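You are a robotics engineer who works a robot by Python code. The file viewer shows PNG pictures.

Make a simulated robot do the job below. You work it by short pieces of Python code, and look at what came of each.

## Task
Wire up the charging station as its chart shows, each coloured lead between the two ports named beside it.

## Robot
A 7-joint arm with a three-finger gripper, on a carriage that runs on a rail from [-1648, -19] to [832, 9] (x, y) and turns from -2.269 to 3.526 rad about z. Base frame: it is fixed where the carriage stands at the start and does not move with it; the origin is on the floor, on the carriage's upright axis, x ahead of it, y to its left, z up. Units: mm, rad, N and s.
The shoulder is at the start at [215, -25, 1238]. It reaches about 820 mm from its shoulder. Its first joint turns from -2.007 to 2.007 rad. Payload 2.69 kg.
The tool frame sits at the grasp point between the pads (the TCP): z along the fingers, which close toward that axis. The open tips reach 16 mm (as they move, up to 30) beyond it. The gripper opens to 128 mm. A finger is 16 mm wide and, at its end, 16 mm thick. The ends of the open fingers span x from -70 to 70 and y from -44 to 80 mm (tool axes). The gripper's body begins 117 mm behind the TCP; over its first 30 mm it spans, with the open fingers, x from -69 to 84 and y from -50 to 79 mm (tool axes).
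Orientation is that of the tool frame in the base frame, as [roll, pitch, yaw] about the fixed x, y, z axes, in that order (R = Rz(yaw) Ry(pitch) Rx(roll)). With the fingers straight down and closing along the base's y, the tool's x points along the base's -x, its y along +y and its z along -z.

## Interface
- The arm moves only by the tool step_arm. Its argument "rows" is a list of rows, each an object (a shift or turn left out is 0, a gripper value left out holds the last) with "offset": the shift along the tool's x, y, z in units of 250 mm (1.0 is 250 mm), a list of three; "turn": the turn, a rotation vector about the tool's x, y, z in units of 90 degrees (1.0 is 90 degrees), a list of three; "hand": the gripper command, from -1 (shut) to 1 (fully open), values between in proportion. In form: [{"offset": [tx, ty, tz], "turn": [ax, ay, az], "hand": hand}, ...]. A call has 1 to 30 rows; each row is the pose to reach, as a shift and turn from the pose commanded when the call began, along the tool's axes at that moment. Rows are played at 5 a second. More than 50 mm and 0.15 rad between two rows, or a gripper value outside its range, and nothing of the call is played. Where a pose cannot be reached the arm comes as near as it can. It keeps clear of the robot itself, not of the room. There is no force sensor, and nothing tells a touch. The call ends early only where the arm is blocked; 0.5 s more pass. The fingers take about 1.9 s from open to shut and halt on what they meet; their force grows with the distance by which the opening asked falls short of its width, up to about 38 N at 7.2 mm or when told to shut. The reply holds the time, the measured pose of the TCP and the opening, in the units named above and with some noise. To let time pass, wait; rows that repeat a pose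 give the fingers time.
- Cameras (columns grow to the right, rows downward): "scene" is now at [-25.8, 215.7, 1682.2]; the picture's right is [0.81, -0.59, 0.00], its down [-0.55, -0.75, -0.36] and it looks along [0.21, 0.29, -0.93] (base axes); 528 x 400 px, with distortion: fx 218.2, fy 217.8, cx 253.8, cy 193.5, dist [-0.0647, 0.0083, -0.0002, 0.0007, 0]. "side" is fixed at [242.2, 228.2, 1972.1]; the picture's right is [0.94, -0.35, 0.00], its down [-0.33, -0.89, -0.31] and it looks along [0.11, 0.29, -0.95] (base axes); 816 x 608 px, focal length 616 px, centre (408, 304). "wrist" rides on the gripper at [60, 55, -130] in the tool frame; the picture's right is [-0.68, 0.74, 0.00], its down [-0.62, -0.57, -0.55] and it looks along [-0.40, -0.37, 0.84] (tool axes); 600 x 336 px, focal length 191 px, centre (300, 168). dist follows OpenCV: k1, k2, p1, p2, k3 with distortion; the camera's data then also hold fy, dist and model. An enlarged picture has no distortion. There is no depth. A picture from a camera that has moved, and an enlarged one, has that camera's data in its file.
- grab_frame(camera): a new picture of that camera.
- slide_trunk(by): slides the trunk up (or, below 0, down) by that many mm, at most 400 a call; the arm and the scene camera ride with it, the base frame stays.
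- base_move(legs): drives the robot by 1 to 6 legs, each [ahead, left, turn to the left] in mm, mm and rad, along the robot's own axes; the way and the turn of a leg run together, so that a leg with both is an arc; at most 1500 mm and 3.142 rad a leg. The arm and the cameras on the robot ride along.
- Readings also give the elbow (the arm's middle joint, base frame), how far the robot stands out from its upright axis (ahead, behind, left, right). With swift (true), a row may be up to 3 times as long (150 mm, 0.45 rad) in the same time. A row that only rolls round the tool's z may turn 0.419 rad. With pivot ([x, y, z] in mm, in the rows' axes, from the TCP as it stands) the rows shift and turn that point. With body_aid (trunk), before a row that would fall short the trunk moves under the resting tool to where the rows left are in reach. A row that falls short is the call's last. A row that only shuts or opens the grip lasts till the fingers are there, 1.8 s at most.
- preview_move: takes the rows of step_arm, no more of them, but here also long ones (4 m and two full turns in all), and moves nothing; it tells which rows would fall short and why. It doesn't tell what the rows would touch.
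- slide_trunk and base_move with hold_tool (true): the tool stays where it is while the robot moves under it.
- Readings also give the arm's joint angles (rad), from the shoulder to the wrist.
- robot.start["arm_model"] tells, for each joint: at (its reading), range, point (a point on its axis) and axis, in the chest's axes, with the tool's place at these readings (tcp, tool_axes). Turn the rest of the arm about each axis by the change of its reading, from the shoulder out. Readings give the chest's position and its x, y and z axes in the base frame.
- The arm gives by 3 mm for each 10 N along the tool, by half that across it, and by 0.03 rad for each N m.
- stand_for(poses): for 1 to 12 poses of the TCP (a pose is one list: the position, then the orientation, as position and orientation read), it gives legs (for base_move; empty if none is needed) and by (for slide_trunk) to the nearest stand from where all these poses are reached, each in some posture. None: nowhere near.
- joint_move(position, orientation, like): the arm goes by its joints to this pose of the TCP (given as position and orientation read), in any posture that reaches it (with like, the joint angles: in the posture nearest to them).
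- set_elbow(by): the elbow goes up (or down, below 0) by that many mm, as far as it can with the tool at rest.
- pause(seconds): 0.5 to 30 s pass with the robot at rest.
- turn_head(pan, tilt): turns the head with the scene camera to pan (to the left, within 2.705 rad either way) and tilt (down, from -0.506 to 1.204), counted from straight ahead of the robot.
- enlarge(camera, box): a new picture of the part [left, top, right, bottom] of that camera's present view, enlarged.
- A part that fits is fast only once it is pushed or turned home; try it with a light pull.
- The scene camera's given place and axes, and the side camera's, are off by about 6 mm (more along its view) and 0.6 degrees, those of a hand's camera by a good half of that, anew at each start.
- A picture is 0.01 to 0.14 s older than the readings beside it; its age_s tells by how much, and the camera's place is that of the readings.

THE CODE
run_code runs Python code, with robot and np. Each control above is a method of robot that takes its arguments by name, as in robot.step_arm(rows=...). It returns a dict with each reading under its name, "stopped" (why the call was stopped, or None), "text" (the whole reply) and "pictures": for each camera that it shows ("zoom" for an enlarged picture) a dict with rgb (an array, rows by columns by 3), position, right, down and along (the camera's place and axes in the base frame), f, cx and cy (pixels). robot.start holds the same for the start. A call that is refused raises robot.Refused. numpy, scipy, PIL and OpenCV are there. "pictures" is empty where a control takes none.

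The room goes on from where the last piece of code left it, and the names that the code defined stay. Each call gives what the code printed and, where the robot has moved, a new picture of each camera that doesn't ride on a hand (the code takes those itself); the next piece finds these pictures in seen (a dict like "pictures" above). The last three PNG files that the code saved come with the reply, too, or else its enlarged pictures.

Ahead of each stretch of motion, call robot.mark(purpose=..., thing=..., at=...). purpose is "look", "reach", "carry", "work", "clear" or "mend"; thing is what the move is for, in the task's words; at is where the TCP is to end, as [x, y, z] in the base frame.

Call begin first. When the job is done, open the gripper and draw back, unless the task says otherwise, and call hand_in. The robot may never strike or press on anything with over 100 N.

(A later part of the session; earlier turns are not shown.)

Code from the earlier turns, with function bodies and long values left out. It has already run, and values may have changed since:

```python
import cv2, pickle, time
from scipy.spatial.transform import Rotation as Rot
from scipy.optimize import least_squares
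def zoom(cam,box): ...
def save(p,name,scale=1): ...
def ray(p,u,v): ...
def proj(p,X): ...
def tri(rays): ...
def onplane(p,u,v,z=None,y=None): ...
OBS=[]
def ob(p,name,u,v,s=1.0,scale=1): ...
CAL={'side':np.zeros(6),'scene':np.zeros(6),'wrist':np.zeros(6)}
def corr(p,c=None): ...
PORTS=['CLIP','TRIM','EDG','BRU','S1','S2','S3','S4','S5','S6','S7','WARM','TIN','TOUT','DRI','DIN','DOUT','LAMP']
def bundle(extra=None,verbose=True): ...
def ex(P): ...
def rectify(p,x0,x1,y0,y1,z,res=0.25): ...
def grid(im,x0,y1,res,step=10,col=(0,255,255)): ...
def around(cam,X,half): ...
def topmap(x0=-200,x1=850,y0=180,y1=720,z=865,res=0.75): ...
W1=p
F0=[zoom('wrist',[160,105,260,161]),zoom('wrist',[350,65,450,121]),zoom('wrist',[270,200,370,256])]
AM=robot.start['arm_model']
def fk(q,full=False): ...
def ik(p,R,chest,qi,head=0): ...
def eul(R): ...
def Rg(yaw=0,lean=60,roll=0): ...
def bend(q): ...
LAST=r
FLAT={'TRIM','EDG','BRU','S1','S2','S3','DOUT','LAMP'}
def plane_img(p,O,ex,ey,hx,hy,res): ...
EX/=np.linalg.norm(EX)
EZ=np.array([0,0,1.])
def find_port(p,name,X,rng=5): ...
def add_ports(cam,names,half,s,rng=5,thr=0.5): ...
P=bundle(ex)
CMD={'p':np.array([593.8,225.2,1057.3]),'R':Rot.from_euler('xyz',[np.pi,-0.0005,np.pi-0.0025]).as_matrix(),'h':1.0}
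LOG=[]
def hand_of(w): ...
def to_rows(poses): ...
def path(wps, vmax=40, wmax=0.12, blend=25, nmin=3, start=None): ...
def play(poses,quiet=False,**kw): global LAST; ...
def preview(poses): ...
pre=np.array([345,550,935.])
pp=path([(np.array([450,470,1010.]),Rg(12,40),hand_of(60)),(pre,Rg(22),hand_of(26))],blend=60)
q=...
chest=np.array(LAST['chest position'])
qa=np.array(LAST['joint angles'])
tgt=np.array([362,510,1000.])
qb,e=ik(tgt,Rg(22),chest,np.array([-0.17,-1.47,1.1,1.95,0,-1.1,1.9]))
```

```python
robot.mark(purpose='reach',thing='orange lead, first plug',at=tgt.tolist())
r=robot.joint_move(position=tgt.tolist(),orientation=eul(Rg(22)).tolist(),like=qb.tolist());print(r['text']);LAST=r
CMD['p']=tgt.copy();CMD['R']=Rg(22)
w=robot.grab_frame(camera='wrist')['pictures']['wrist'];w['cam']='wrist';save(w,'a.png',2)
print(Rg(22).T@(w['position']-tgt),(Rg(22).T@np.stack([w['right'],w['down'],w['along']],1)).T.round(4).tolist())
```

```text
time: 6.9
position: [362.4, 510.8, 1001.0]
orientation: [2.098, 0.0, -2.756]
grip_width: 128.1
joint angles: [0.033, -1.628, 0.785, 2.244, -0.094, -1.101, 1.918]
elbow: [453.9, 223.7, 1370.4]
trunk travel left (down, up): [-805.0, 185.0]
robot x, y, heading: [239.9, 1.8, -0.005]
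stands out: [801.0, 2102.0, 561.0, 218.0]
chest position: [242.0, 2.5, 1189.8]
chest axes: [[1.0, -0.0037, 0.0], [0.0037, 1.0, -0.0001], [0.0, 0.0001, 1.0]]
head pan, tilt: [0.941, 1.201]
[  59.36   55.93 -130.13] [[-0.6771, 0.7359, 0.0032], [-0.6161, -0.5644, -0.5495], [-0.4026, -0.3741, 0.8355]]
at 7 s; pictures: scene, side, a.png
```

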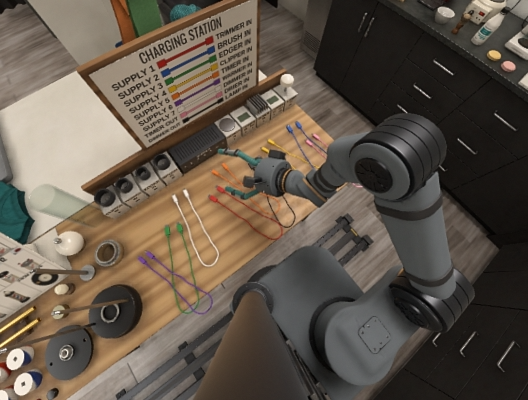

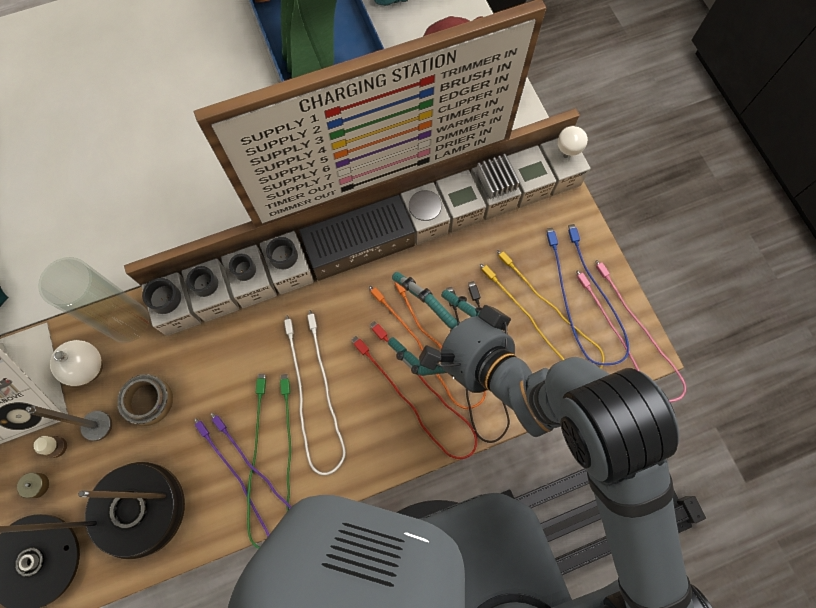

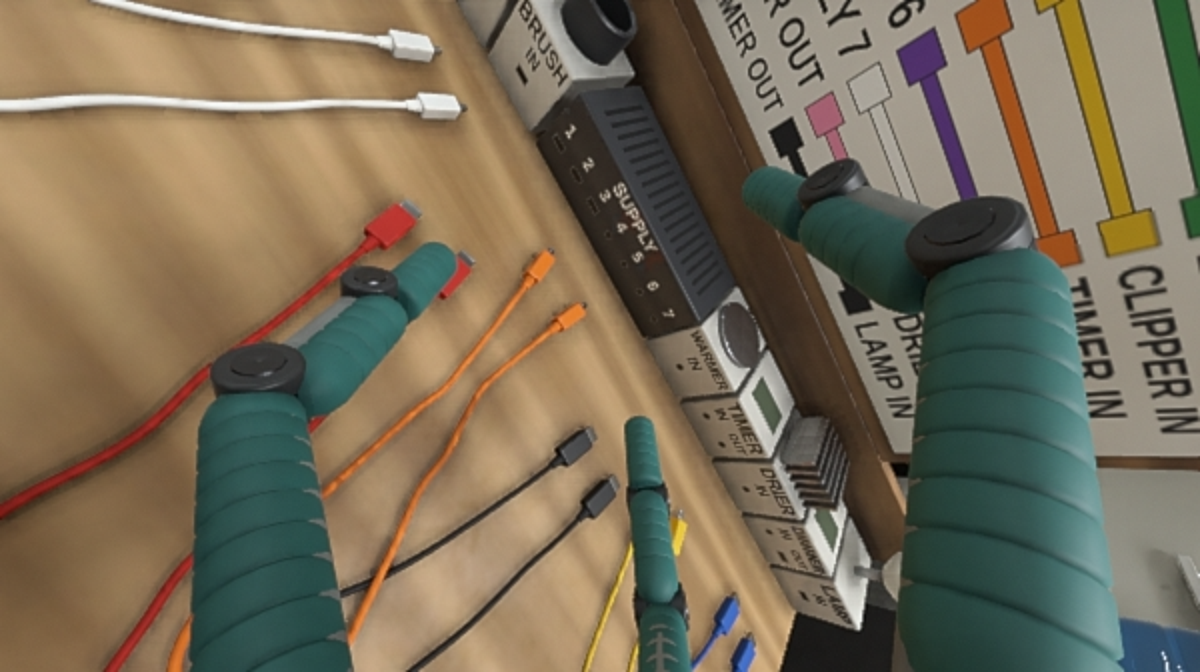

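```python
save(add_ports('wrist',PORTS[3:],50,0.7,rng=7),'a.png',0.7)
P=bundle(ex)
print({k:P[k] for k in ('CLIP','S5','LAMP','p_ol')})
pre=np.array([344,552,930.])
robot.mark(purpose='reach',thing='orange lead, first plug',at=pre.tolist())
pp=path([(pre,Rg(22),hand_of(26))],nmin=8)
r=play(pp);print(list(r['pictures']))
```

```text
rms 0.321320128220111 {'side': array([-0.51,  0.04, -0.55,  2.75,  1.39,  7.88]), 'scene': array([ 4.5 , -0.55,  1.47, -6.69, -0.31,  5.2 ]), 'wrist': array([-1.21,  0.18,  2.54, -1.77,  0.11, -2.53])}
{'CLIP': array([-38.85, 666.54, 888.42]), 'S5': array([353.3 , 669.94, 888.55]), 'LAMP': array([753.57, 673.79, 887.8 ]), 'p_ol': array([313.73, 623.12, 867.58])}
t 8.8 cmd [344. 552. 930.] meas-cmd [ 0.8 -0.1 -0.5] rot(mrad) [-2.79 -0.05  1.62] grip 26.4 q [-0.09 -1.56  1.05  2.04 -0.   -1.17  1.91] chestz 1189.6
[]
at 9 s; pictures: scene, side, a.png
```

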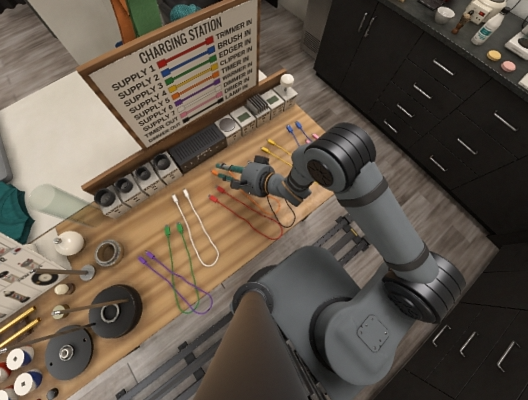

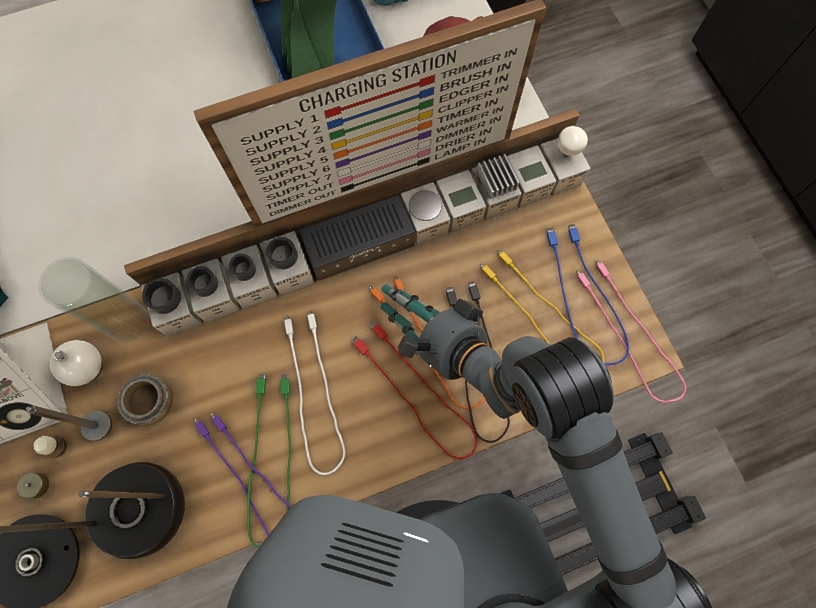

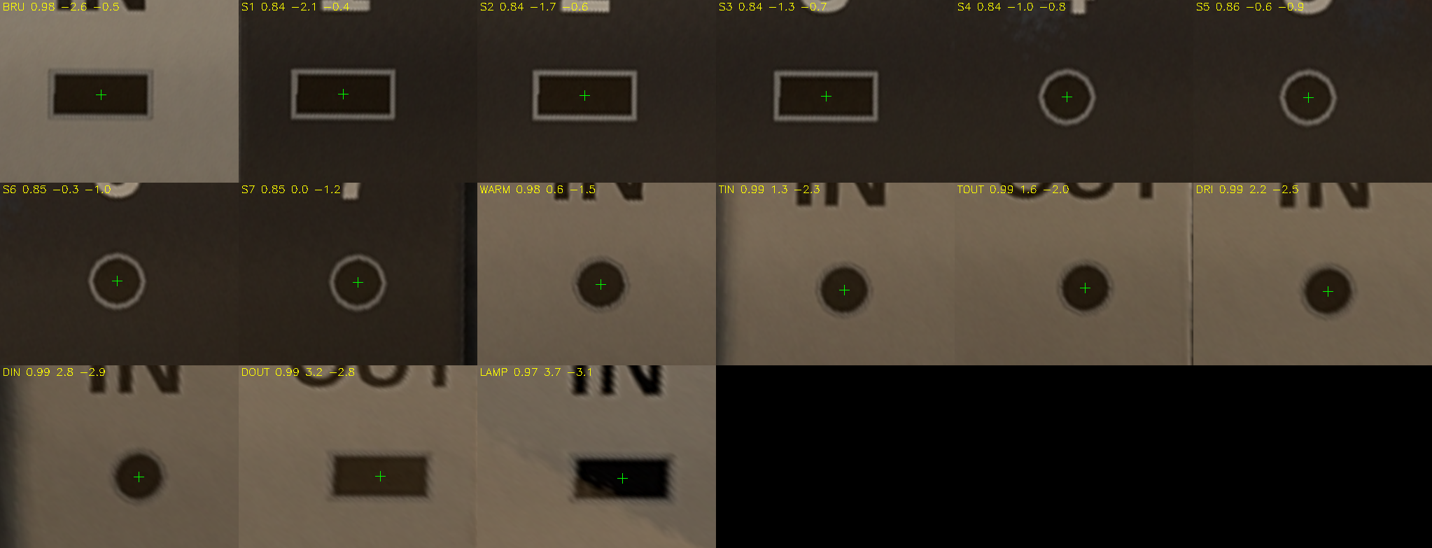

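```python
def wfull():
    w=robot.grab_frame(camera='wrist')['pictures']['wrist'];w['cam']='wrist';return w
w=wfull();Rc=CMD['R']
print(Rc.T@(w['position']-CMD['p']),(Rc.T@np.stack([w['right'],w['down'],w['along']],1)).T.round(4).tolist())
tipc=CMD['p']+Rc@[0,0,10]
FW=around('wrist',tipc,70);FD=around('side',tipc,68);FS=around('scene',tipc,44)
save(FW,'a.png',2);save(FD,'b.png');save(FS,'c.png',2)
```

```text
[  58.05   55.3  -130.01] [[-0.6777, 0.7353, 0.0047], [-0.6168, -0.565, -0.548], [-0.4003, -0.3742, 0.8364]]
at 9 s; pictures: a.png, b.png, c.png
```

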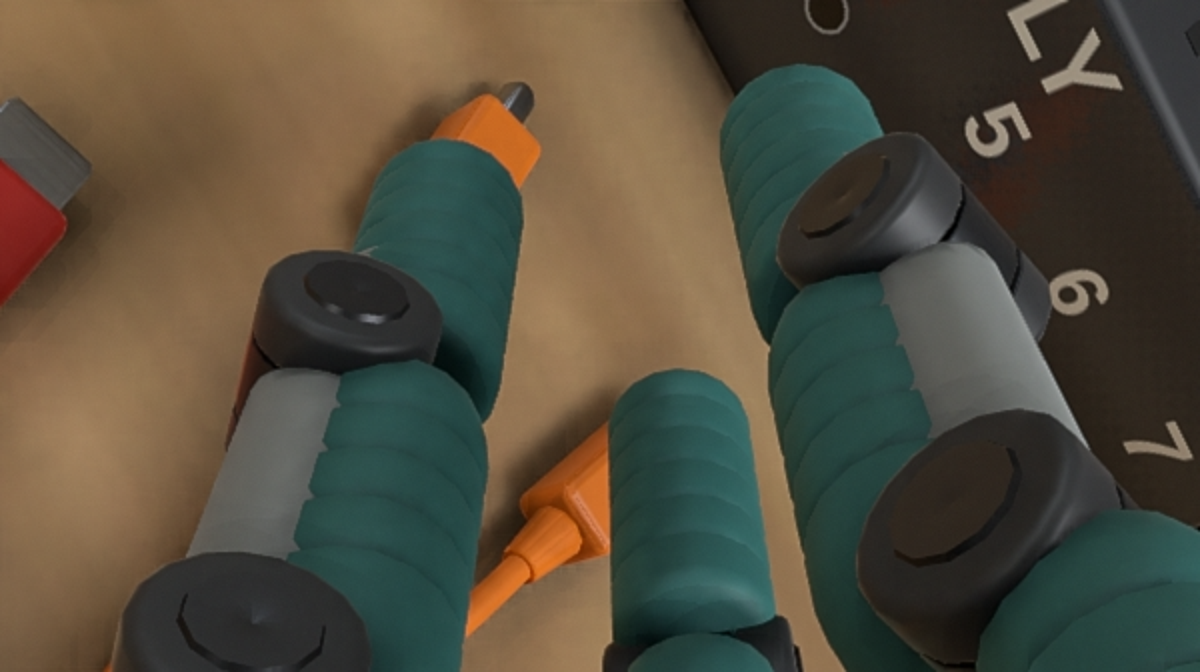

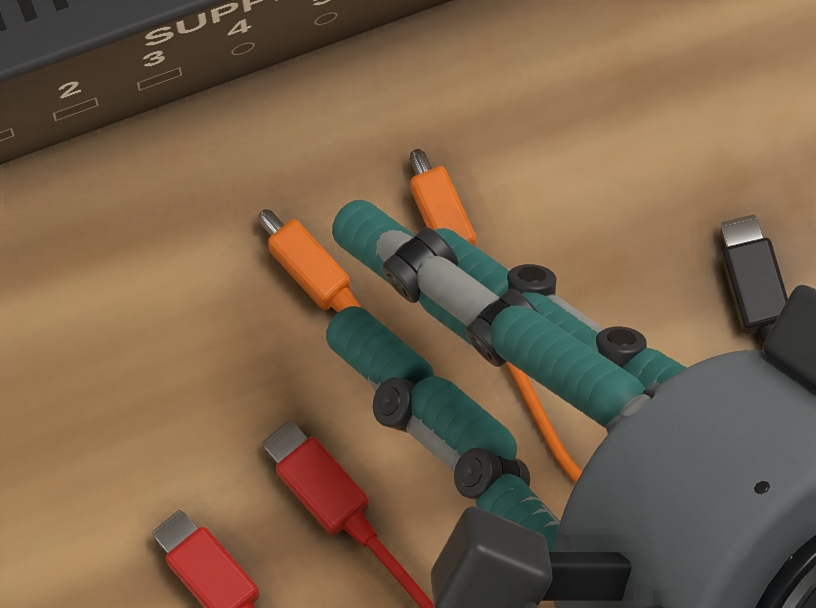

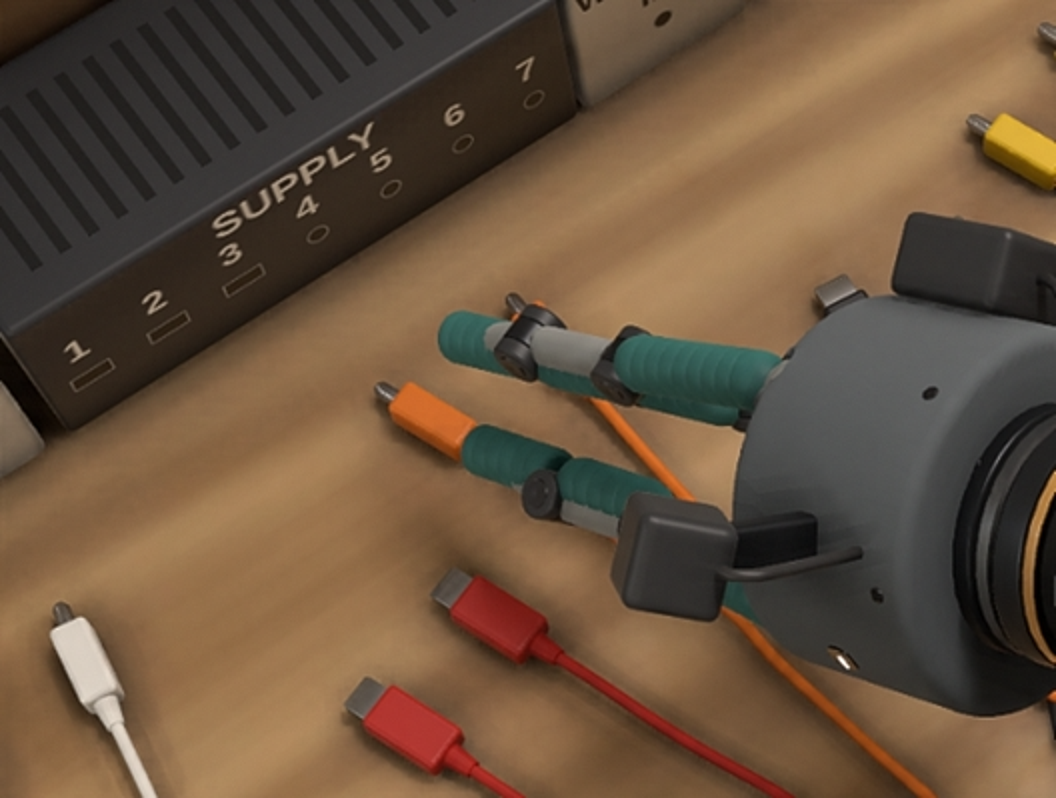

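```python
w0=robot.start['pictures']['wrist'];Rt0=np.array(AM['tool_axes']).T
def camR(p):
    R=np.stack([p['right'],p['down'],p['along']],1);u,_,vt=np.linalg.svd(R);return u@vt
MR=Rt0.T@camR(w0);MP=np.array([59.5,54.7,-130.1])
def tcp_of(w):
    R=camR(w)@MR.T;return w['position']-R@MP,R
def tcp(): return tcp_of(wfull())
tp,tR=tcp();print(tp-CMD['p'],1e3*Rot.from_matrix(tR@CMD['R'].T).as_rotvec())
save(add_ports('wrist',['BRU','S1','S2','S3','S4','WARM','TIN','TOUT','DRI','DIN','DOUT','S7'],50,0.7,rng=5,thr=0.78),'a.png',0.7)
def ex(P):
    r=[]
    z=np.array([P[k][2] for k in P if k.startswith('p_') and k[2] in 'ywo']); r+=list((z-z.mean())/0.7)
    z=np.array([P[k][2] for k in P if k.startswith('p_') and k[2] in 'bk']); r+=list((z-z.mean())/0.7)
    Q=np.array([P[k] for k in PORTS]); r+=list((Q[:,2]-Q[:,2].mean())/0.15)
    c=np.polyfit(Q[:,0],Q[:,1],1); r+=list((Q[:,1]-np.polyval(c,Q[:,0]))/0.15)
    return r
P=bundle(ex)
for k in PORTS+['p_ol','p_or','p_wl','p_yl','p_bl']: print(k,P[k])
```

```text
[0.89 0.68 0.22] [-2.29  1.    1.96]
rms 0.39940546643155694 {'side': array([-1.45,  0.21, -0.06,  4.03,  3.12,  9.8 ]), 'scene': array([ 5.4 ,  1.01,  2.48, -3.1 , -0.87,  7.63]), 'wrist': array([-0.12, -0.34,  2.61, -5.41,  1.58, -1.83])}
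CLIP [-36.77 667.8  889.35]
TRIM [ 37.22 668.32 889.35]
EDG [111.2  668.86 889.36]
BRU [185.11 669.41 889.28]
S1 [243.07 669.8  889.36]
S2 [271.01 670.02 889.38]
S3 [298.97 670.2  889.39]
S4 [326.93 670.4  889.41]
S5 [354.87 670.58 889.36]
S6 [382.87 670.77 889.36]
S7 [410.9  670.98 889.37]
WARM [462.87 671.32 889.35]
TIN [518.89 671.74 889.37]
TOUT [552.83 672.01 889.37]
DRI [608.84 672.39 889.37]
DIN [664.83 672.78 889.37]
DOUT [698.88 673.02 889.38]
LAMP [754.86 673.37 889.4 ]
p_ol [315.31 623.87 868.29]
p_or [368.07 625.76 868.23]
p_wl [151.1  624.71 868.3 ]
p_yl [530.48 589.22 868.33]
p_bl [686.16 610.75 867.76]
at 9 s; pictures: a.png
```

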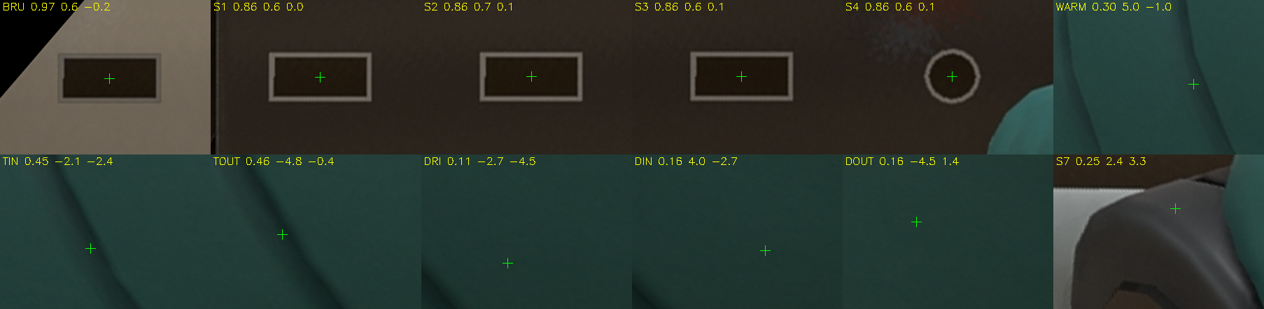

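```python
def teal(rgb):
    f=cv2.GaussianBlur(rgb.astype(np.float32),(0,0),0.6);return (f[...,1]-f[...,0])/(f[...,1]+f[...,0]+10)
def tip_contour(p,c,rad,thr=0.08):
    t=cv2.resize(teal(p['rgb']),None,fx=3,fy=3,interpolation=cv2.INTER_LINEAR)
    cs,_=cv2.findContours((t>thr).astype(np.uint8),cv2.RETR_LIST,cv2.CHAIN_APPROX_NONE)
    q=(np.vstack([k[:,0] for k in cs if len(k)>200])+0.5)/3
    q=q[np.linalg.norm(q-c,axis=1)<rad];return q[::max(1,len(q)//24)]
FA=np.radians([90,210,330])
def sil_dist(o,d,k,r,ze,al,Rf,rho):
    # signed distance of rays (tool frame) from the rounded cylinder of finger k
    e=np.array([np.cos(FA[k]),np.sin(FA[k]),0]);ax=np.array([0,0,1.])*np.cos(al)+e*np.sin(al);E=e*r+[0,0,ze]
    t0=(E-o)@d.T;ts=t0[:,None]+np.linspace(-35,12,189)[None]
    X=o+d[:,None]*ts[...,None]-E;h=X@ax;rr=np.linalg.norm(X-h[...,None]*ax,axis=-1)
    a=rr-(Rf-rho);b=h+rho
    return (np.hypot(np.maximum(a,0),np.maximum(b,0))+np.minimum(np.maximum(a,b),0)-rho).min(1)
def rays(q,uv):
    d=q['along']+np.outer((uv[:,0]-q['cx'])/q['f'],q['right'])+np.outer((uv[:,1]-q['cy'])/q['f'],q['down']);return d/np.linalg.norm(d,axis=1)[:,None]
FO=[]
TP=(tp,tR);TS=tcp_of(w0)
for p,c,rad,k,T,st in [(FW,(395,40),52,0,TP,1),(FW,(340,190),70,1,TP,1),(FW,(245,90),45,2,TP,1),(FD,(345,212),36,0,TP,1),(FD,(337,318),38,2,TP,1),(FS,(222,166),20,0,TP,1),(FS,(236,222),22,2,TP,1),
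   (F0[0],(390,125),120,2,TS,0),(F0[1],(150,135),100,0,TS,0),(F0[2],(297,50),130,1,TS,0)]:
    FO.append((p,tip_contour(p,np.array(c),rad),k,T,st))
def fres(x,C):
    r=[]
    for p,uv,k,(T,R),st in FO:
        q=corr(p,C[p['cam']]);o=R.T@(q['position']-T);d=rays(q,uv)@R
        r.append(sil_dist(o,d,k,*(x[:3] if st else x[3:6]),x[6],x[7]))
    return np.concatenate(r)
s=least_squares(lambda x:fres(x,CAL),[21,25,0,72,16,0,8,5],loss='soft_l1',f_scale=0.3,diff_step=1e-3,x_scale=[1,1,.05,1,1,.05,1,1]);print(s.x,np.std(s.fun))
i=0
for o in FO: print(o[0]['cam'],o[2],o[4],len(o[1]),s.fun[i:i+len(o[1])][::3]);i+=len(o[1])
```

```text
[20.84 21.9   0.08 66.74  3.44 -0.24 11.73 -9.8 ] 2.828608928211629
wrist 0 1 25 [-1.04 -2.37 -4.17 -6.28 -4.36 -0.77  0.72 -0.08 -0.88]
wrist 1 1 25 [-1.07 -4.47 -9.    0.68  0.41  9.46  5.99  3.93  4.2 ]
wrist 2 1 25 [-1.03 -1.84  0.    0.46  0.71  0.46  0.16 -0.35 -0.99]
side 0 1 27 [ 2.17  2.35  2.19  1.6   0.8  -0.34 -2.44  0.65  1.68]
side 2 1 25 [ 1.24  1.35  1.3   0.62 -0.31 -2.33 -0.49  0.63  1.13]
scene 0 1 28 [ 0.84  1.26  0.91  0.44 -0.47 -2.   -4.12 -6.05 -0.09  0.58]
scene 2 1 27 [ 0.2   0.21 -0.05 -0.55 -2.03 -4.38 -6.44 -1.35 -0.65]
wrist 2 0 25 [ 0.93 -0.57 -2.64 -2.6  -0.19  1.23  1.89  1.78  1.15]
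wrist 0 0 25 [ 0.43 -0.12 -1.46 -3.05 -4.27 -5.47 -6.66 -0.03  0.4 ]
wrist 1 0 25 [ 1.79  0.05 -3.8  -7.7  -8.72  0.83  0.76  1.67  1.86]
at 9 s; pictures: none, as the robot has not moved
```

```python
def crop(im,c,h,sc):
    M=np.array([[sc,0,h*sc-(c[0]-0.5)*sc-0.5],[0,sc,h*sc-(c[1]-0.5)*sc-0.5]]);return cv2.warpAffine(im,M,(int(2*h*sc),int(2*h*sc)),flags=cv2.INTER_CUBIC)
vs=[]
for p,uv,k,(T,R),st in FO:
    c=uv.mean(0);h=max(np.ptp(uv,axis=0))*0.8;sc=130/h;im=crop(p['rgb'],c,h,sc)[:258,:258].copy()
    for u in uv: cv2.circle(im,tuple(((u-c)*sc+130).astype(int)),2,(255,0,0),-1)
    for z in (10,20,30):
        e=np.array([np.cos(FA[k]),np.sin(FA[k]),0]);u=proj(corr(p),T+R@(e*(21.2 if st else 72)+[0,0,z-(0 if st else 14)]));cv2.circle(im,tuple(((u-c)*sc+130).astype(int)),3,(255,255,0),1)
    vs.append(im)
save(np.vstack([np.hstack(vs[:5]),np.hstack(vs[5:])]),'a.png')
```

```text
at 9 s; pictures: a.png
```

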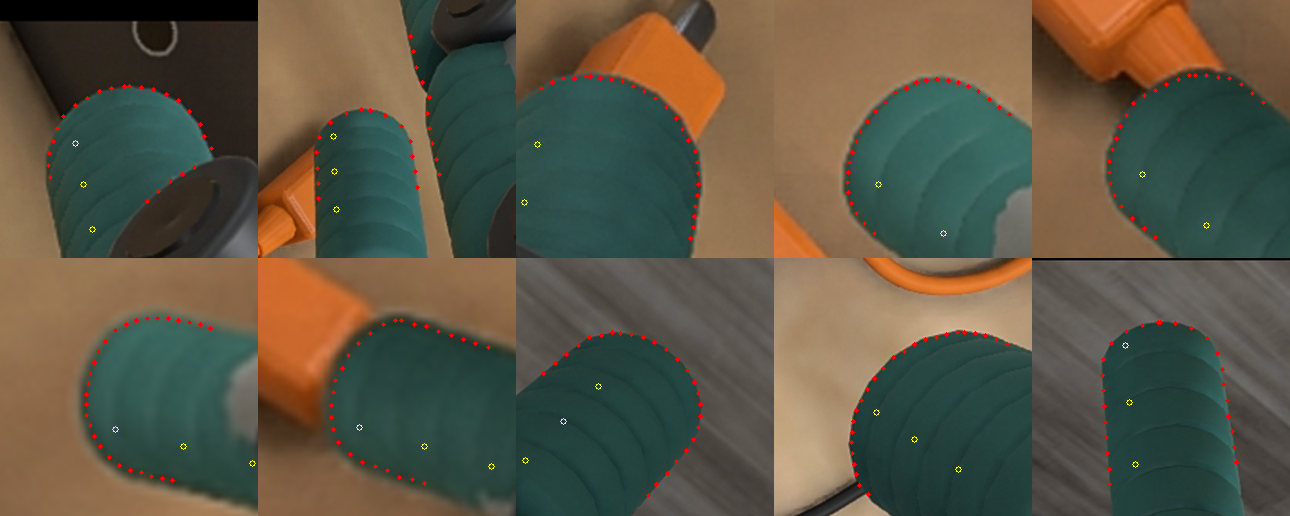

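```python
def keep(i,f): p,uv,k,T,st=FO[i];FO[i]=(p,uv[f(uv)],k,T,st)
keep(0,lambda u:(u[:,1]<62)|(u[:,0]<370));keep(1,lambda u:(u[:,0]<381)&(u[:,1]>180))
FX=np.array([21.2,30,0,72,16,0,8,5.])
def bundle(extra=None,verbose=True):
    global FX
    names=sorted({o[1] for o in OBS});names=[n for n in names if len([o for o in OBS if o[1]==n])>1]
    X0=[P[n] if n in P else tri([ray(corr(o[0]),o[2],o[3]) for o in OBS if o[1]==n])[0] for n in names]
    cams=['side','scene','wrist'];O=[o for o in OBS if o[1] in names]
    ci=np.array([cams.index(o[0]['cam']) for o in O]);pi=np.array([names.index(o[1]) for o in O])
    Rs=np.array([camR(o[0]) for o in O]);Ps=np.array([o[0]['position'] for o in O]);K=np.array([[o[0]['f'],o[0]['cx'],o[0]['cy']] for o in O]);UV=np.array([[o[2],o[3]] for o in O]);SG=np.array([o[4] for o in O])
    cache={}
    def res(x):
        C={c:np.r_[x[6*i:6*i+3],x[6*i+3:6*i+6]*1e-3] for i,c in enumerate(cams)};f=x[18:26]*[1,1,.01,1,1,.01,1,1]
        X=x[26:].reshape(-1,3);Pp=dict(zip(names,X))
        dR=np.array([Rot.from_rotvec(C[c][3:]).as_matrix() for c in cams]);dt=np.array([C[c][:3] for c in cams])
        v=np.einsum('nji,nj->ni',Rs,X[pi]-Ps)-dt[ci];v=np.einsum('nji,nj->ni',dR[ci],v)
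        r=[((K[:,:1]*v[:,:2]/v[:,2:]+K[:,1:]-UV)/SG[:,None]).ravel()]
        for c in cams:
            s=0.55 if c=='wrist' else 1
            r+=[C[c][:3]/(np.array([4,4,6])*s),C[c][3:]/(0.007*s)]
        key=x[:26].tobytes()
        if key not in cache: cache[key]=fres(f,C)/0.35
        r+=[cache[key],[(f[3]-72)/0.7,(f[6]-8)/0.5]]
        if extra: r.append(extra(Pp))
        return np.concatenate(r)
    x0=np.r_[np.concatenate([np.r_[CAL[c][:3],CAL[c][3:]*1e3] for c in cams]),FX/[1,1,.01,1,1,.01,1,1],np.ravel(X0)]
    def jac(x):
        r0=res(x);return np.stack([(res(x+np.eye(len(x))[i]*1e-3)-r0)/1e-3 for i in range(len(x))],1)
    s=least_squares(res,x0,jac,loss='soft_l1',f_scale=2,max_nfev=30)
    for i,c in enumerate(cams): CAL[c]=np.r_[s.x[6*i:6*i+3],s.x[6*i+3:6*i+6]*1e-3]
    FX=s.x[18:26]*[1,1,.01,1,1,.01,1,1]
    if verbose: print('rms',np.sqrt(np.mean(s.fun**2)),{c:s.x[6*i:6*i+6] for i,c in enumerate(cams)},'finger',FX.round(3).tolist())
    return dict(zip(names,s.x[26:].reshape(-1,3)))
P=bundle(ex)
rr=fres(FX,CAL);i=0
for o in FO: print(o[0]['cam'],o[2],o[4],len(o[1]),rr[i:i+len(o[1])][::3]);i+=len(o[1])
for k in ['CLIP','S1','S5','TIN','LAMP','p_ol','p_or','p_wl','p_yl','p_bl']: print(k,P[k])
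```

```text
rms 0.48636761914421195 {'side': array([0.24, 6.32, 2.29, 6.09, 0.31, 7.66]), 'scene': array([ 1.39, -1.1 ,  2.73, -9.99,  3.39,  3.63]), 'wrist': array([-4.92, -0.11,  3.42, -2.93,  2.02, -3.4 ])} finger [21.023, 27.608, -0.032, 71.246, 14.432, -0.015, 7.619, 2.324]
wrist 0 1 19 [ 0.11  0.16  0.23  0.13  0.18 -0.06  0.07]
wrist 1 1 15 [ 0.2   0.04 -0.37  0.06 -0.  ]
wrist 2 1 25 [-0.12 -0.08  0.31  0.19  0.1  -0.15 -0.11 -0.15 -0.12]
side 0 1 27 [ 0.06 -0.04 -0.03 -0.07 -0.05 -0.02 -0.01  0.06 -0.01]
side 2 1 25 [-0.02  0.05  0.29  0.18  0.11 -0.09 -0.01 -0.06 -0.11]
scene 0 1 28 [-0.14  0.17  0.02  0.07 -0.03 -0.15 -0.48 -0.41 -0.22 -0.27]
scene 2 1 27 [-0.07 -0.3  -0.16 -0.   -0.11 -0.42 -0.51 -0.28 -0.3 ]
wrist 2 0 25 [0.15 0.18 0.27 0.15 0.11 0.08 0.06 0.07 0.1 ]
wrist 0 0 25 [ 0.05  0.    0.07  0.04  0.05 -0.02  0.29  0.1   0.01]
wrist 1 0 25 [-0.15  0.05  0.27  0.24  0.27  0.25  0.14 -0.08 -0.17]
CLIP [-39.68 664.86 885.86]
S1 [240.33 667.54 885.86]
S5 [352.15 668.59 885.88]
TIN [516.2  670.15 885.88]
LAMP [752.13 672.35 885.91]
p_ol [312.59 621.36 865.87]
p_or [365.31 623.37 865.81]
p_wl [148.46 621.79 865.89]
p_yl [527.55 587.44 865.97]
p_bl [683.12 609.03 865.51]
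at 9 s; pictures: none, as the robot has not moved
```

```python
from scipy.ndimage import map_coordinates
EX=np.array([1,0.0095,0.]);EX/=np.linalg.norm(EX);EY=np.cross(EZ,EX);YAW0=np.degrees(np.arctan2(EX[1],EX[0]))
DIM={'round':np.array([12.,28,12,9,5.5,5.5]),'flat':np.array([16.,28,8.5,9,12,4.5])} # W L H tip length, tip width, tip height
KIND={c:('flat' if c in('red','blue','green','black') else 'round') for c in 'red blue green black yellow orange purple white pink'.split()}
def parts(kind,D=None):
    # plug frame: origin at the middle of the body's front face, y toward the tip
    W_,L,H,tl,tw,th=DIM[kind] if D is None else D;b=1.0
    dirs=np.array([[1,0,0],[0,1,0],[0,0,1],[.707,.707,0],[0,.707,.707],[.707,0,.707],[.577,.577,.577]])
    body=np.array([[0,-L/2,0]+s*(np.array([W_/2-b,L/2-b,H/2-b])+b*d) for s in np.array([[i,j,k] for i in(-1,1) for j in(-1,1) for k in(-1,1)]) for d in dirs])
    a=np.linspace(0,2*np.pi,24,endpoint=False);ring=lambda r,y:np.stack([r*np.cos(a),np.full_like(a,y),r*np.sin(a)],1)
    if kind=='round': tip=np.vstack([ring(tw/2,-1),ring(tw/2,tl-1.5),ring(tw/2-1.0,tl)])
    else: tip=np.array([[i*(tw/2-c),y,k*(th/2-c)] for i in(-1,1) for k in(-1,1) for y,c in((-1,0),(tl-1,0),(tl,0.6))])
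    rel=np.vstack([ring(3.4,-L+0.5),ring(2.6,-L-9)])
    return [body,tip,rel]
def feat(p):
    if 'feat' not in p:
        f=cv2.GaussianBlur(p['rgb'].astype(np.float32),(0,0),0.8)+6;s=f.sum(2,keepdims=True)
        p['feat']=np.concatenate([f/s*4,np.log(s)*0.35],2)
        m=((f[...,1]-f[...,0])/(f[...,1]+f[...,0])>0.1)&(f[...,2]/f[...,1]>0.74)&(f[...,2]/f[...,1]<1.1)
        m=cv2.morphologyEx(m.astype(np.uint8),cv2.MORPH_OPEN,np.ones((5,5),np.uint8))
        p['fmask']=cv2.dilate(m,np.ones((7,7),np.uint8))
    return p['feat'],p['fmask']
def edge_samples(q,PT,t,R,ymax=99):
    hulls=[];out=[]
    for V in PT:
        uv=proj(q,V@R.T+t).astype(np.float32);idx=cv2.convexHull(uv,returnPoints=False)[:,0];hulls.append((uv,idx))
    for k,(uv,idx) in enumerate(hulls):
        c=uv[idx].mean(0);nx=np.roll(idx,-1);ln=np.linalg.norm(uv[nx]-uv[idx],axis=1);cs=np.r_[0,np.cumsum(ln)]
        for s in np.arange(1,cs[-1],2.5):
            j=min(np.searchsorted(cs,s)-1,len(idx)-1);a,b=idx[j],nx[j];f=(s-cs[j])/max(ln[j],1e-6);u=uv[a]+(uv[b]-uv[a])*f
            n=np.array([uv[b,1]-uv[a,1],uv[a,0]-uv[b,0]])/max(ln[j],1e-6);n*=np.sign(n@(u-c))
            if any(cv2.pointPolygonTest(h[0][h[1]],(float(u[0]),float(u[1])),True)>-2 for m,h in enumerate(hulls) if m!=k): continue
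            X=PT[k][a]*(1-f)+PT[k][b]*f
            if X[1]>ymax or (k==2 and X[1]<PT[2][:,1].min()+0.5): continue
            out.append((k,a,b,f,u[0],u[1],n[0],n[1]))
    return np.array(out)
def match_edges(p,q,PT,t,R,rng_mm,ymax=99):
    F,fm=feat(p);S=edge_samples(q,PT,t,R,ymax);pxmm=q['f']/((t-q['position'])@q['along']);rng=max(2.5,rng_mm*pxmm)
    u=S[:,4:6];n=S[:,6:8];H,W_=fm.shape
    ok=(u[:,0]>3)&(u[:,0]<W_-3)&(u[:,1]>3)&(u[:,1]<H-3);S=S[ok];u=u[ok];n=n[ok]
    ds=np.arange(-rng,rng+.01,0.25);U=u[:,None]+ds[None,:,None]*n[:,None]-0.5
    g=0
    for c in range(4): g=g+(map_coordinates(F[...,c],[(U+n[:,None])[...,1],(U+n[:,None])[...,0]],order=1,mode='nearest')-map_coordinates(F[...,c],[(U-n[:,None])[...,1],(U-n[:,None])[...,0]],order=1,mode='nearest'))**2
    g=np.sqrt(g);g*=1-map_coordinates(fm,[U[...,1],U[...,0]],order=0,mode='nearest')
    j=(g*np.exp(-0.5*(ds/rng)**2)).argmax(1);gg=g[np.arange(len(j)),j]
    ok=(gg>0.07)&(map_coordinates(fm,[u[:,1]-.5,u[:,0]-.5],order=0,mode='nearest')==0)&(j>0)&(j<len(ds)-1)
    return S[ok],(u+ds[j][:,None]*n)[ok],pxmm
def fit_plug(pics,kind,t,R,sig=(5,5,5,.3,.3,.3),fitdim=False,sched=(2.5,2,1.5,1,0.8,0.6),ymax=99,offs=None):
    # sig: prior spread of shift and turn in the plug's own axes
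    Q=[corr(p) for p in pics]
    if offs: Q=[dict(q,position=q['position']+o) for q,o in zip(Q,offs)]
    t0,R0_=np.array(t,float),R;x=np.zeros(12 if fitdim else 6);D0_=DIM[kind];sig=np.array(sig,float)
    def pose(x): return t0+R0_@x[:3],R0_@Rot.from_rotvec(x[3:6]*.05).as_matrix(),parts(kind,D0_+x[6:]) if fitdim else PT0
    PT0=parts(kind)
    for rg in sched:
        t,R,PT=pose(x);M=[match_edges(p,q,PT,t,R,rg,ymax) for p,q in zip(pics,Q)]
        def res(x):
            t,R,PT=pose(x);V=np.vstack(PT);off=np.cumsum([0]+[len(v) for v in PT]);r=[]
            for q,(S,U,pxmm) in zip(Q,M):
                if not len(S): continue
                o=off[S[:,0].astype(int)];X=V[o+S[:,1].astype(int)]*(1-S[:,3:4])+V[o+S[:,2].astype(int)]*S[:,3:4]
                r.append(((proj(q,X@R.T+t)-U)*S[:,6:8]).sum(1)/pxmm/(0.25*rg+0.1)*np.where(S[:,0]==2,0.5,1))
            return np.concatenate(r+[x[:3]/sig[:3],x[3:6]*.05/sig[3:],x[6:]/1.0])
        s=least_squares(res,x,loss='cauchy',f_scale=1.0,max_nfev=15,diff_step=None);x=s.x
    t,R,PT=pose(x)
    return dict(t=t,R=R,D=D0_+x[6:] if fitdim else D0_,PT=PT,Q=Q,pics=pics,M=M,n=[len(m[0]) for m in M],err=float(np.median(abs(s.fun))*(0.25*rg+0.1)),kind=kind)
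def ypr(R):
    a=Rot.from_matrix(R).as_euler('ZXY',degrees=True);return a
def show_fit(f,h_mm=27,size=400,marks=(),cy=-9):
    vs=[]
    for p,q,m in zip(f['pics'],f['Q'],f['M']):
        c=proj(q,f['t']+f['R']@[0,cy,0]);h=h_mm*m[2];sc=size/2/h;im=crop(p['rgb'],c,h,sc);im=cv2.resize(im,(size,size))
        S=edge_samples(q,f['PT'],f['t'],f['R'])
        for u in S[::2,4:6]: cv2.circle(im,tuple(np.round(((u-c)*sc+size/2-.5)*4).astype(int)),4,(0,255,255),-1,cv2.LINE_AA,2)
        for X in marks: cv2.drawMarker(im,tuple(np.round((proj(q,X)-c)*sc+size/2-.5).astype(int)),(255,0,255),cv2.MARKER_CROSS,9,1)
        vs.append(im)
    return np.hstack(vs)
def Rz(a): return Rot.from_euler('z',a,degrees=True).as_matrix()
vs=[]
X=np.array([528,580,866.])
py=[W1,around('side',X,68),around('scene',X,44),around('wrist',[300,530,866],50)]
f=fit_plug(py[:3],'round',[530.5,579,866],Rz(18),fitdim=True);print(f['t'],ypr(f['R']),f['D'],f['n'],f['err']);vs.append(show_fit(f))
X=np.array([255,525,865.]);pr=[around('wrist',X,60),around('side',X,68),around('scene',X,44)]
f=fit_plug(pr,'flat',[253,532,864.5],Rz(22),fitdim=True);print(f['t'],ypr(f['R']),f['D'],f['n'],f['err']);vs.append(show_fit(f))
X=np.array([190,600,865.]);pr=[around('wrist',X,60),around('side',X,68),around('scene',X,44)]
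f=fit_plug(pr,'round',[190.5,608,866],Rz(-6),fitdim=True);print(f['t'],ypr(f['R']),f['D'],f['n'],f['err']);vs.append(show_fit(f))
save(np.vstack(vs),'a.png')
```

```text
[529.81 578.18 866.55] [19.63  1.84  3.24] [12.4  26.83 11.27  9.3   3.72  5.5 ] [219, 126, 55] 0.13716443205646614
[253.62 529.07 864.39] [20.29  1.18 -2.99] [15.76 25.18  8.23  8.66 11.71  3.97] [230, 129, 60] 0.08730719661848714
[190.42 607.63 865.64] [-7.83  1.02 -3.97] [11.69 27.61 11.25  9.03  4.05  5.5 ] [191, 123, 55] 0.10069144276330025
at 9 s; pictures: a.png
```

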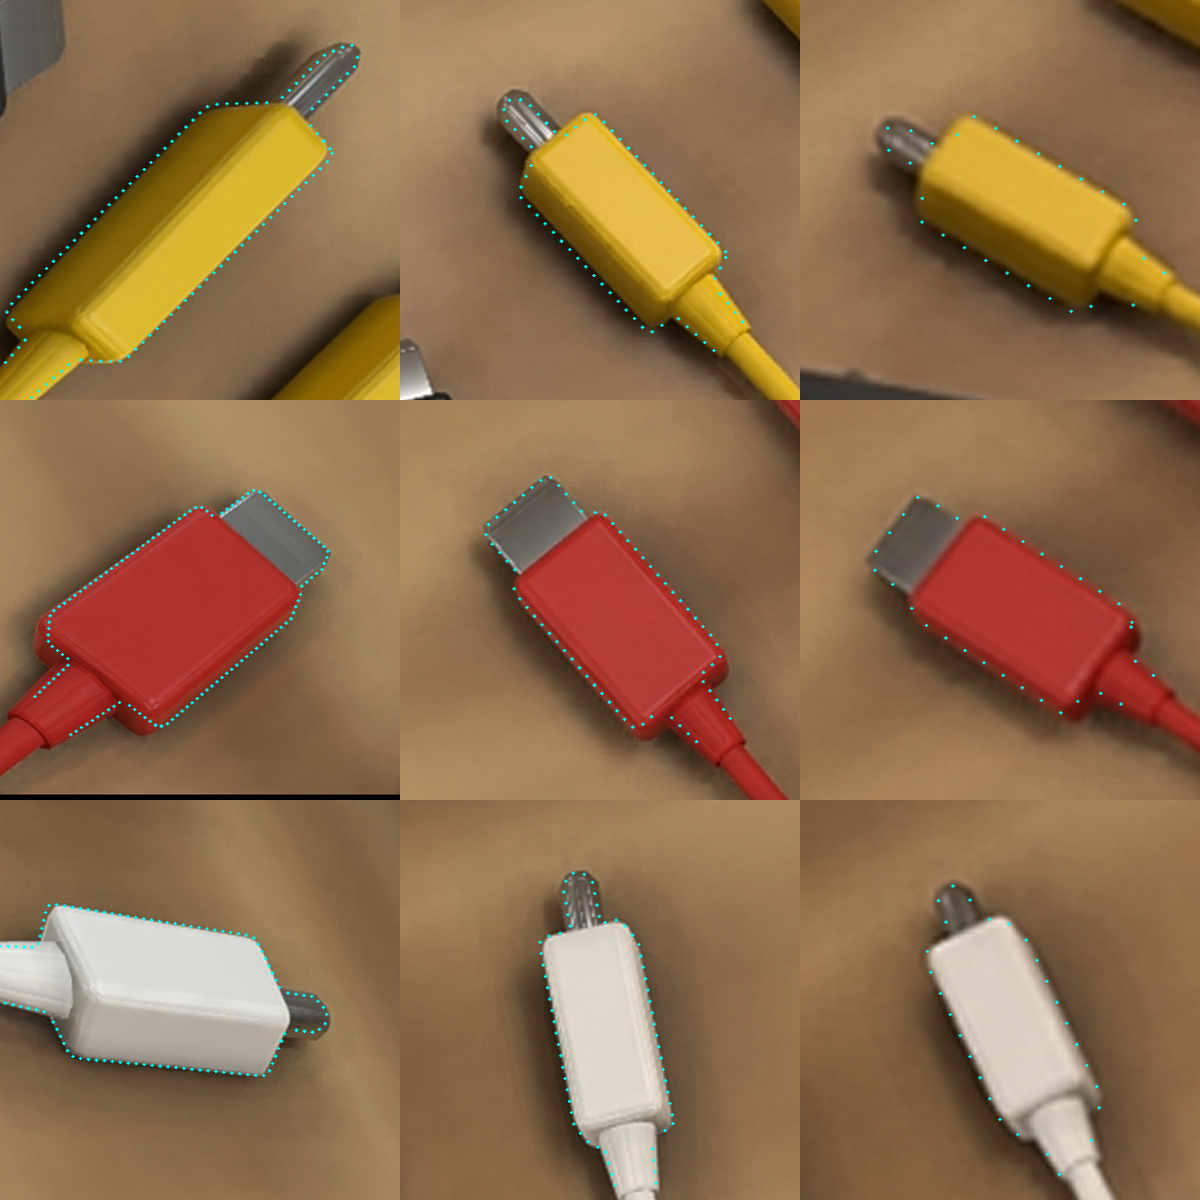

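```python
def chroma(p):
    if 'chr' not in p:
        feat(p);f=cv2.GaussianBlur(p['rgb'].astype(np.float32),(0,0),0.7)+4;p['lum']=f.sum(2);p['chr']=f/p['lum'][...,None]
    return p['chr']
CREF={'red':(.62,.19,.19),'orange':(.57,.31,.12),'yellow':(.49,.41,.10),'green':(.22,.52,.26),'blue':(.17,.28,.55),'purple':(.34,.21,.45),'pink':(.43,.26,.31),'white':(.36,.335,.305),'black':(.345,.335,.32)}
WOOD=np.array([.44,.335,.225])
def like(p,col):
    k='L'+col
    if k not in p:
        c=chroma(p);w=np.array(CREF['black' if col=='tip' else col])-WOOD;s=(c-WOOD)@(w/(w@w)).astype(np.float32)
        s=np.clip(s/0.75,0,1)
        if col=='white': s=0.6*s+0.6*np.clip((p['lum']-250)/250,0,1)
        if col=='black': s=0.7*s+0.4*np.clip((260-p['lum'])/150,0,1)
        p[k]=s.astype(np.float32)
    return p[k]
COL='white'
def match_edges(p,q,PT,t,R,rng_mm,ymax=99):
    F,fm=feat(p);S=edge_samples(q,PT,t,R,ymax);pxmm=q['f']/((t-q['position'])@q['along']);rng=max(2.5,rng_mm*pxmm)
    if not len(S): return np.zeros((0,8)),np.zeros((0,2)),pxmm
    u=S[:,4:6];n=S[:,6:8];H,W_=fm.shape
    ok=(u[:,0]>3)&(u[:,0]<W_-3)&(u[:,1]>3)&(u[:,1]<H-3);S=S[ok];u=u[ok];n=n[ok]
    ds=np.arange(-rng,rng+.01,0.25);U=u[:,None]+ds[None,:,None]*n[:,None]-0.5
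    smp=lambda I,U:map_coordinates(I,[U[...,1],U[...,0]],order=1,mode='nearest')
    gs=[smp(like(p,c),U-n[:,None])-smp(like(p,c),U+n[:,None]) for c in (COL,'tip')]
    g=np.maximum(np.where((S[:,0]==1)[:,None],gs[1],gs[0]),0)
    e=np.sqrt(sum((smp(F[...,c],U+n[:,None])-smp(F[...,c],U-n[:,None]))**2 for c in range(4)))
    g=np.sqrt(g*e*2);g*=1-map_coordinates(fm,[U[...,1],U[...,0]],order=0,mode='nearest')
    j=(g*np.exp(-0.5*(ds/rng)**2)).argmax(1);gg=g[np.arange(len(j)),j]
    ok=(gg>0.15)&(map_coordinates(fm,[u[:,1]-.5,u[:,0]-.5],order=0,mode='nearest')==0)&(j>0)&(j<len(ds)-1)
    return S[ok],(u+ds[j][:,None]*n)[ok],pxmm
DIM={'round':np.array([11.3,27.3,11.3,9,5.,5.]),'flat':np.array([15.7,27.3,8.2,9,12,4.3])}
def views(X,cams=('wrist','side','scene')): return [around(c,np.array(X,float),{'wrist':50,'side':68,'scene':44}[c]) for c in cams]
vs=[]
for COL,X,yw,cams in (('red',[253.6,529,864.3],20,('wrist','side','scene')),('white',[190.4,607.6,865.7],-8,('wrist','side','scene')),('white',[148,613,865.7],-7,('wrist','side','scene')),('orange',[316,613,865.7],22,('wrist','side','scene')),('yellow',[530,578,866],19,('side','scene')),('blue',[683,600,864],-10,('side','scene')),('green',[72,525,864],-22,('side','scene'))):
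    f=fit_plug(views(np.array(X)+Rz(yw)@[0,-9,0],cams),KIND[COL],X,Rz(yw),fitdim=True,sig=(5,5,5,.003,.003,.3));print(COL,f['t'],ypr(f['R']),f['D'],f['n'],round(f['err'],2))
    if len(cams)==3: vs.append(show_fit(f,size=300))
save(np.vstack(vs),'a.png')
```

```text
red [253.66 529.06 863.77] [20.1  0.  -0. ] [15.65 27.24  9.83  8.47 11.72  6.37] [282, 131, 63] 0.06
white [190.45 607.61 865.59] [-7.85  0.72 -3.26] [11.69 27.61 11.25  8.93  4.67  5.  ] [224, 123, 55] 0.09
white [146.77 613.09 866.4 ] [-7.46 -0.01 -0.01] [12.12 27.43 11.73  8.96  3.96  5.  ] [0, 124, 58] 0.09
orange [315.91 613.16 863.48] [20.46  0.01 -0.03] [11.63 27.18 15.81  9.28  4.6   5.  ] [45, 113, 44] 0.08
yellow [529.63 579.02 865.68] [19.49 -0.02 -0.02] [11.3  27.5  15.19  8.73  4.56  5.  ] [117, 57] 0.09
blue [681.47 600.01 865.13] [-11.84  -0.01   0.01] [15.63 26.88  9.13  9.45 11.7   1.17] [123, 50] 0.14
green [ 68.77 524.42 864.98] [-21.2   -0.02  -0.01] [15.66 27.25  8.31  9.12 11.7   2.81] [143, 68] 0.08
at 9 s; pictures: a.png
```

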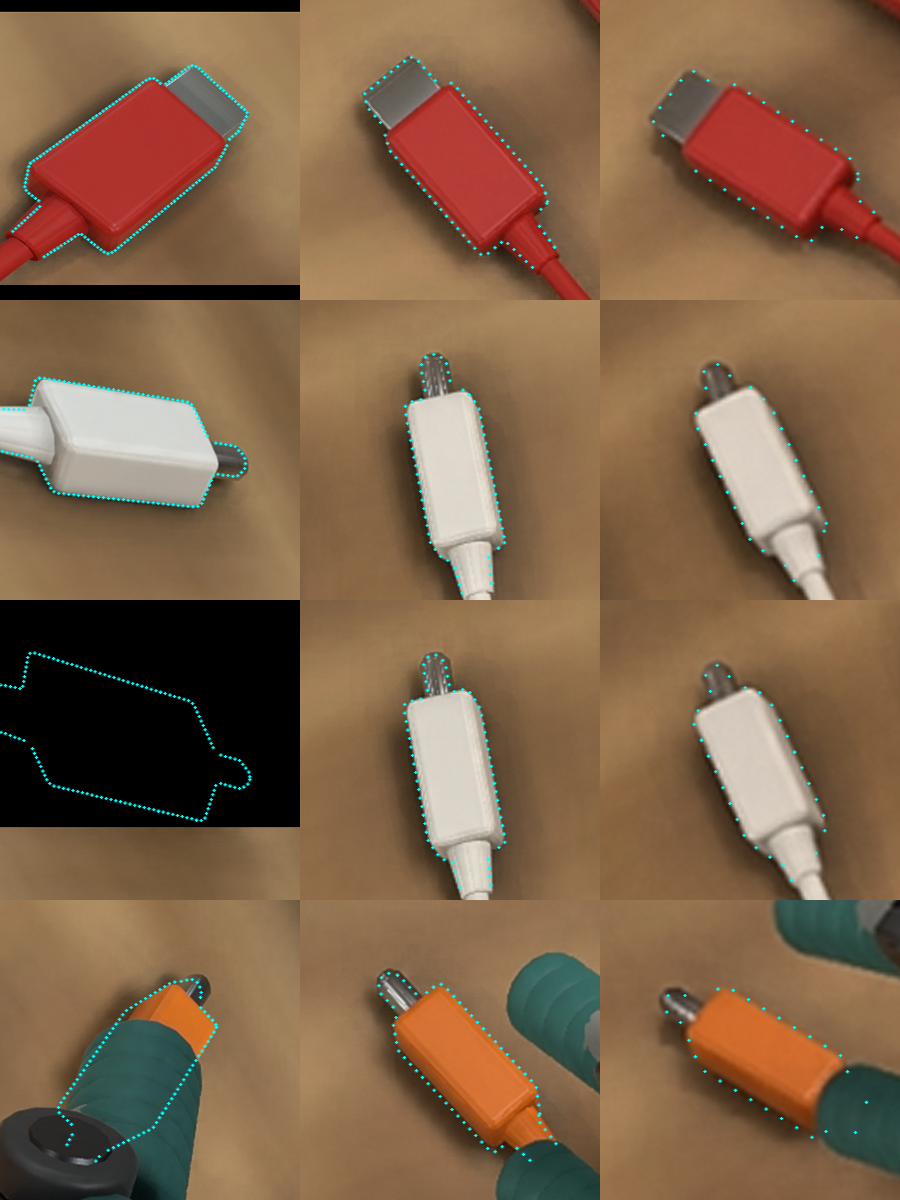

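```python
DIM={'round':np.array([11.6,27.4,11.6,9,5.1,5.1]),'flat':np.array([15.7,27.3,8.8,9,11.7,4.3])}
ZT=859.9;LEAN=65
def fit_plug(pics,kind,t,R,sig=(5,5,5,.3,.3,.3),sched=(2.5,2,1.5,1,0.8,0.6),ymax=99,offs=None):
    Q=[corr(p) for p in pics]
    if offs is not None: Q=[dict(q,position=q['position']+o) for q,o in zip(Q,offs)]
    t0,R0_=np.array(t,float),R;x=np.zeros(6);sig=np.array(sig,float);PT=parts(kind);V=np.vstack(PT);off=np.cumsum([0]+[len(v) for v in PT])
    pose=lambda x:(t0+R0_@x[:3],R0_@Rot.from_rotvec(x[3:6]*.05).as_matrix())
    for rg in sched:
        t,R=pose(x);M=[match_edges(p,q,PT,t,R,rg,ymax) for p,q in zip(pics,Q)];sc=0.25*rg+0.1
        def res(x,raw=False):
            t,R=pose(x);r=[np.zeros(1)]
            for q,(S,U,pxmm) in zip(Q,M):
                if not len(S): continue
                o=off[S[:,0].astype(int)];X=V[o+S[:,1].astype(int)]*(1-S[:,3:4])+V[o+S[:,2].astype(int)]*S[:,3:4]
                e=((proj(q,X@R.T+t)-U)*S[:,6:8]).sum(1)/pxmm
                r.append(e if raw else np.sign(e)*np.sqrt(np.log1p((e/sc)**2))*np.where(S[:,0]==2,0.3,0.6))
            if raw: return np.concatenate(r)
            return np.concatenate(r+[x[:3]/sig[:3],x[3:6]*.05/sig[3:]])
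        x=least_squares(res,x,max_nfev=15).x
    t,R=pose(x)
    return dict(t=t,R=R,PT=PT,Q=Q,pics=pics,M=M,n=[len(m[0]) for m in M],err=float(np.median(abs(res(x,True)))),kind=kind)
def on_table(col,xy,yaw,cams=('side','scene'),sched=(4,3,2.5,2,1.5,1,.8,.6),tilt=.01,zs=0.4):
    global COL;COL=col;k=KIND[col];X=np.r_[xy,ZT+DIM[k][2]/2]
    f=fit_plug(views(X+Rz(yaw)@[0,-9,0],cams),k,X,Rz(yaw),sig=(8,8,zs,tilt,tilt,.3),sched=sched)
    print(col,'at',f['t'],'ypr',ypr(f['R']),f['n'],round(f['err'],2));return f
RC={'round':15.0,'flat':17.5};PRE={'round':26,'flat':31}
def grasp_pose(f,d=5.0,low=1.0,rc=None,lean=None):
    # TCP such that the closed fingers pinch d mm ahead of the body's rear, their lowest point 'low' above the bench
    lean=lean or LEAN;k=f['kind'];yaw=ypr(f['R'])[0];R=Rg(yaw,lean);th=np.radians(lean)
    p=f['t']+f['R']@[0,-DIM[k][1]+d,0]-R@[0,-RC[k]/2,22]
    p[2]=ZT+low+np.sin(th)*((rc or RC[k])/2+5.7)+np.cos(th)*25.8+2.3
    return p,R
def err():
    tp,tR=tcp();return tp-CMD['p'],Rot.from_matrix(tR@CMD['R'].T).as_rotvec()
def comp(p,R,e):  # command that lands on p,R given the standing error e
    return p-e[0],Rot.from_rotvec(-e[1]).as_matrix()@R
def status():
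    e=err();print('   actual-cmd',e[0],'rot',1e3*e[1]);return e
f=on_table('orange',[316,613],21);F=f
E=status()
gp,gR=grasp_pose(f,5.0,2.0,rc=21);print(gp)
robot.mark(purpose='reach',thing='orange lead, first plug',at=gp.tolist())
a,b=comp(gp,gR,E)
r=play(path([(a+gR@[0,0,-10]+[0,0,14],b,hand_of(26)),(a,b,hand_of(26))],vmax=15,blend=10));E=status()
vv=views(f['t']+f['R']@[0,-14,0]);f2=fit_plug(vv,'round',f['t'],f['R'],sig=(3,3,1,.02,.02,.1));print(f2['t'],ypr(f2['R']));save(show_fit(f2,35,450,cy=-16),'a.png')
```

```text
orange at [315.53 612.71 865.79] ypr [21.06 -0.16  1.05] [112, 45] 0.23
   actual-cmd [0.89 0.68 0.22] rot [-2.29  1.    1.96]
[329.6  576.16 889.79]
t 10.3 cmd [328.71 575.47 889.56] meas-cmd [-0.61 -0.97 -1.36] rot(mrad) [2.85 1.91 5.02] grip 26.4 q [-0.1  -1.59  1.28  1.85  0.12 -1.33  1.95] chestz 1189.7
   actual-cmd [0.94 0.11 0.12] rot [5.62 2.4  2.64]
[316.18 608.76 869.64] [19.85 -0.56  1.73]
at 10 s; pictures: scene, side, a.png
```

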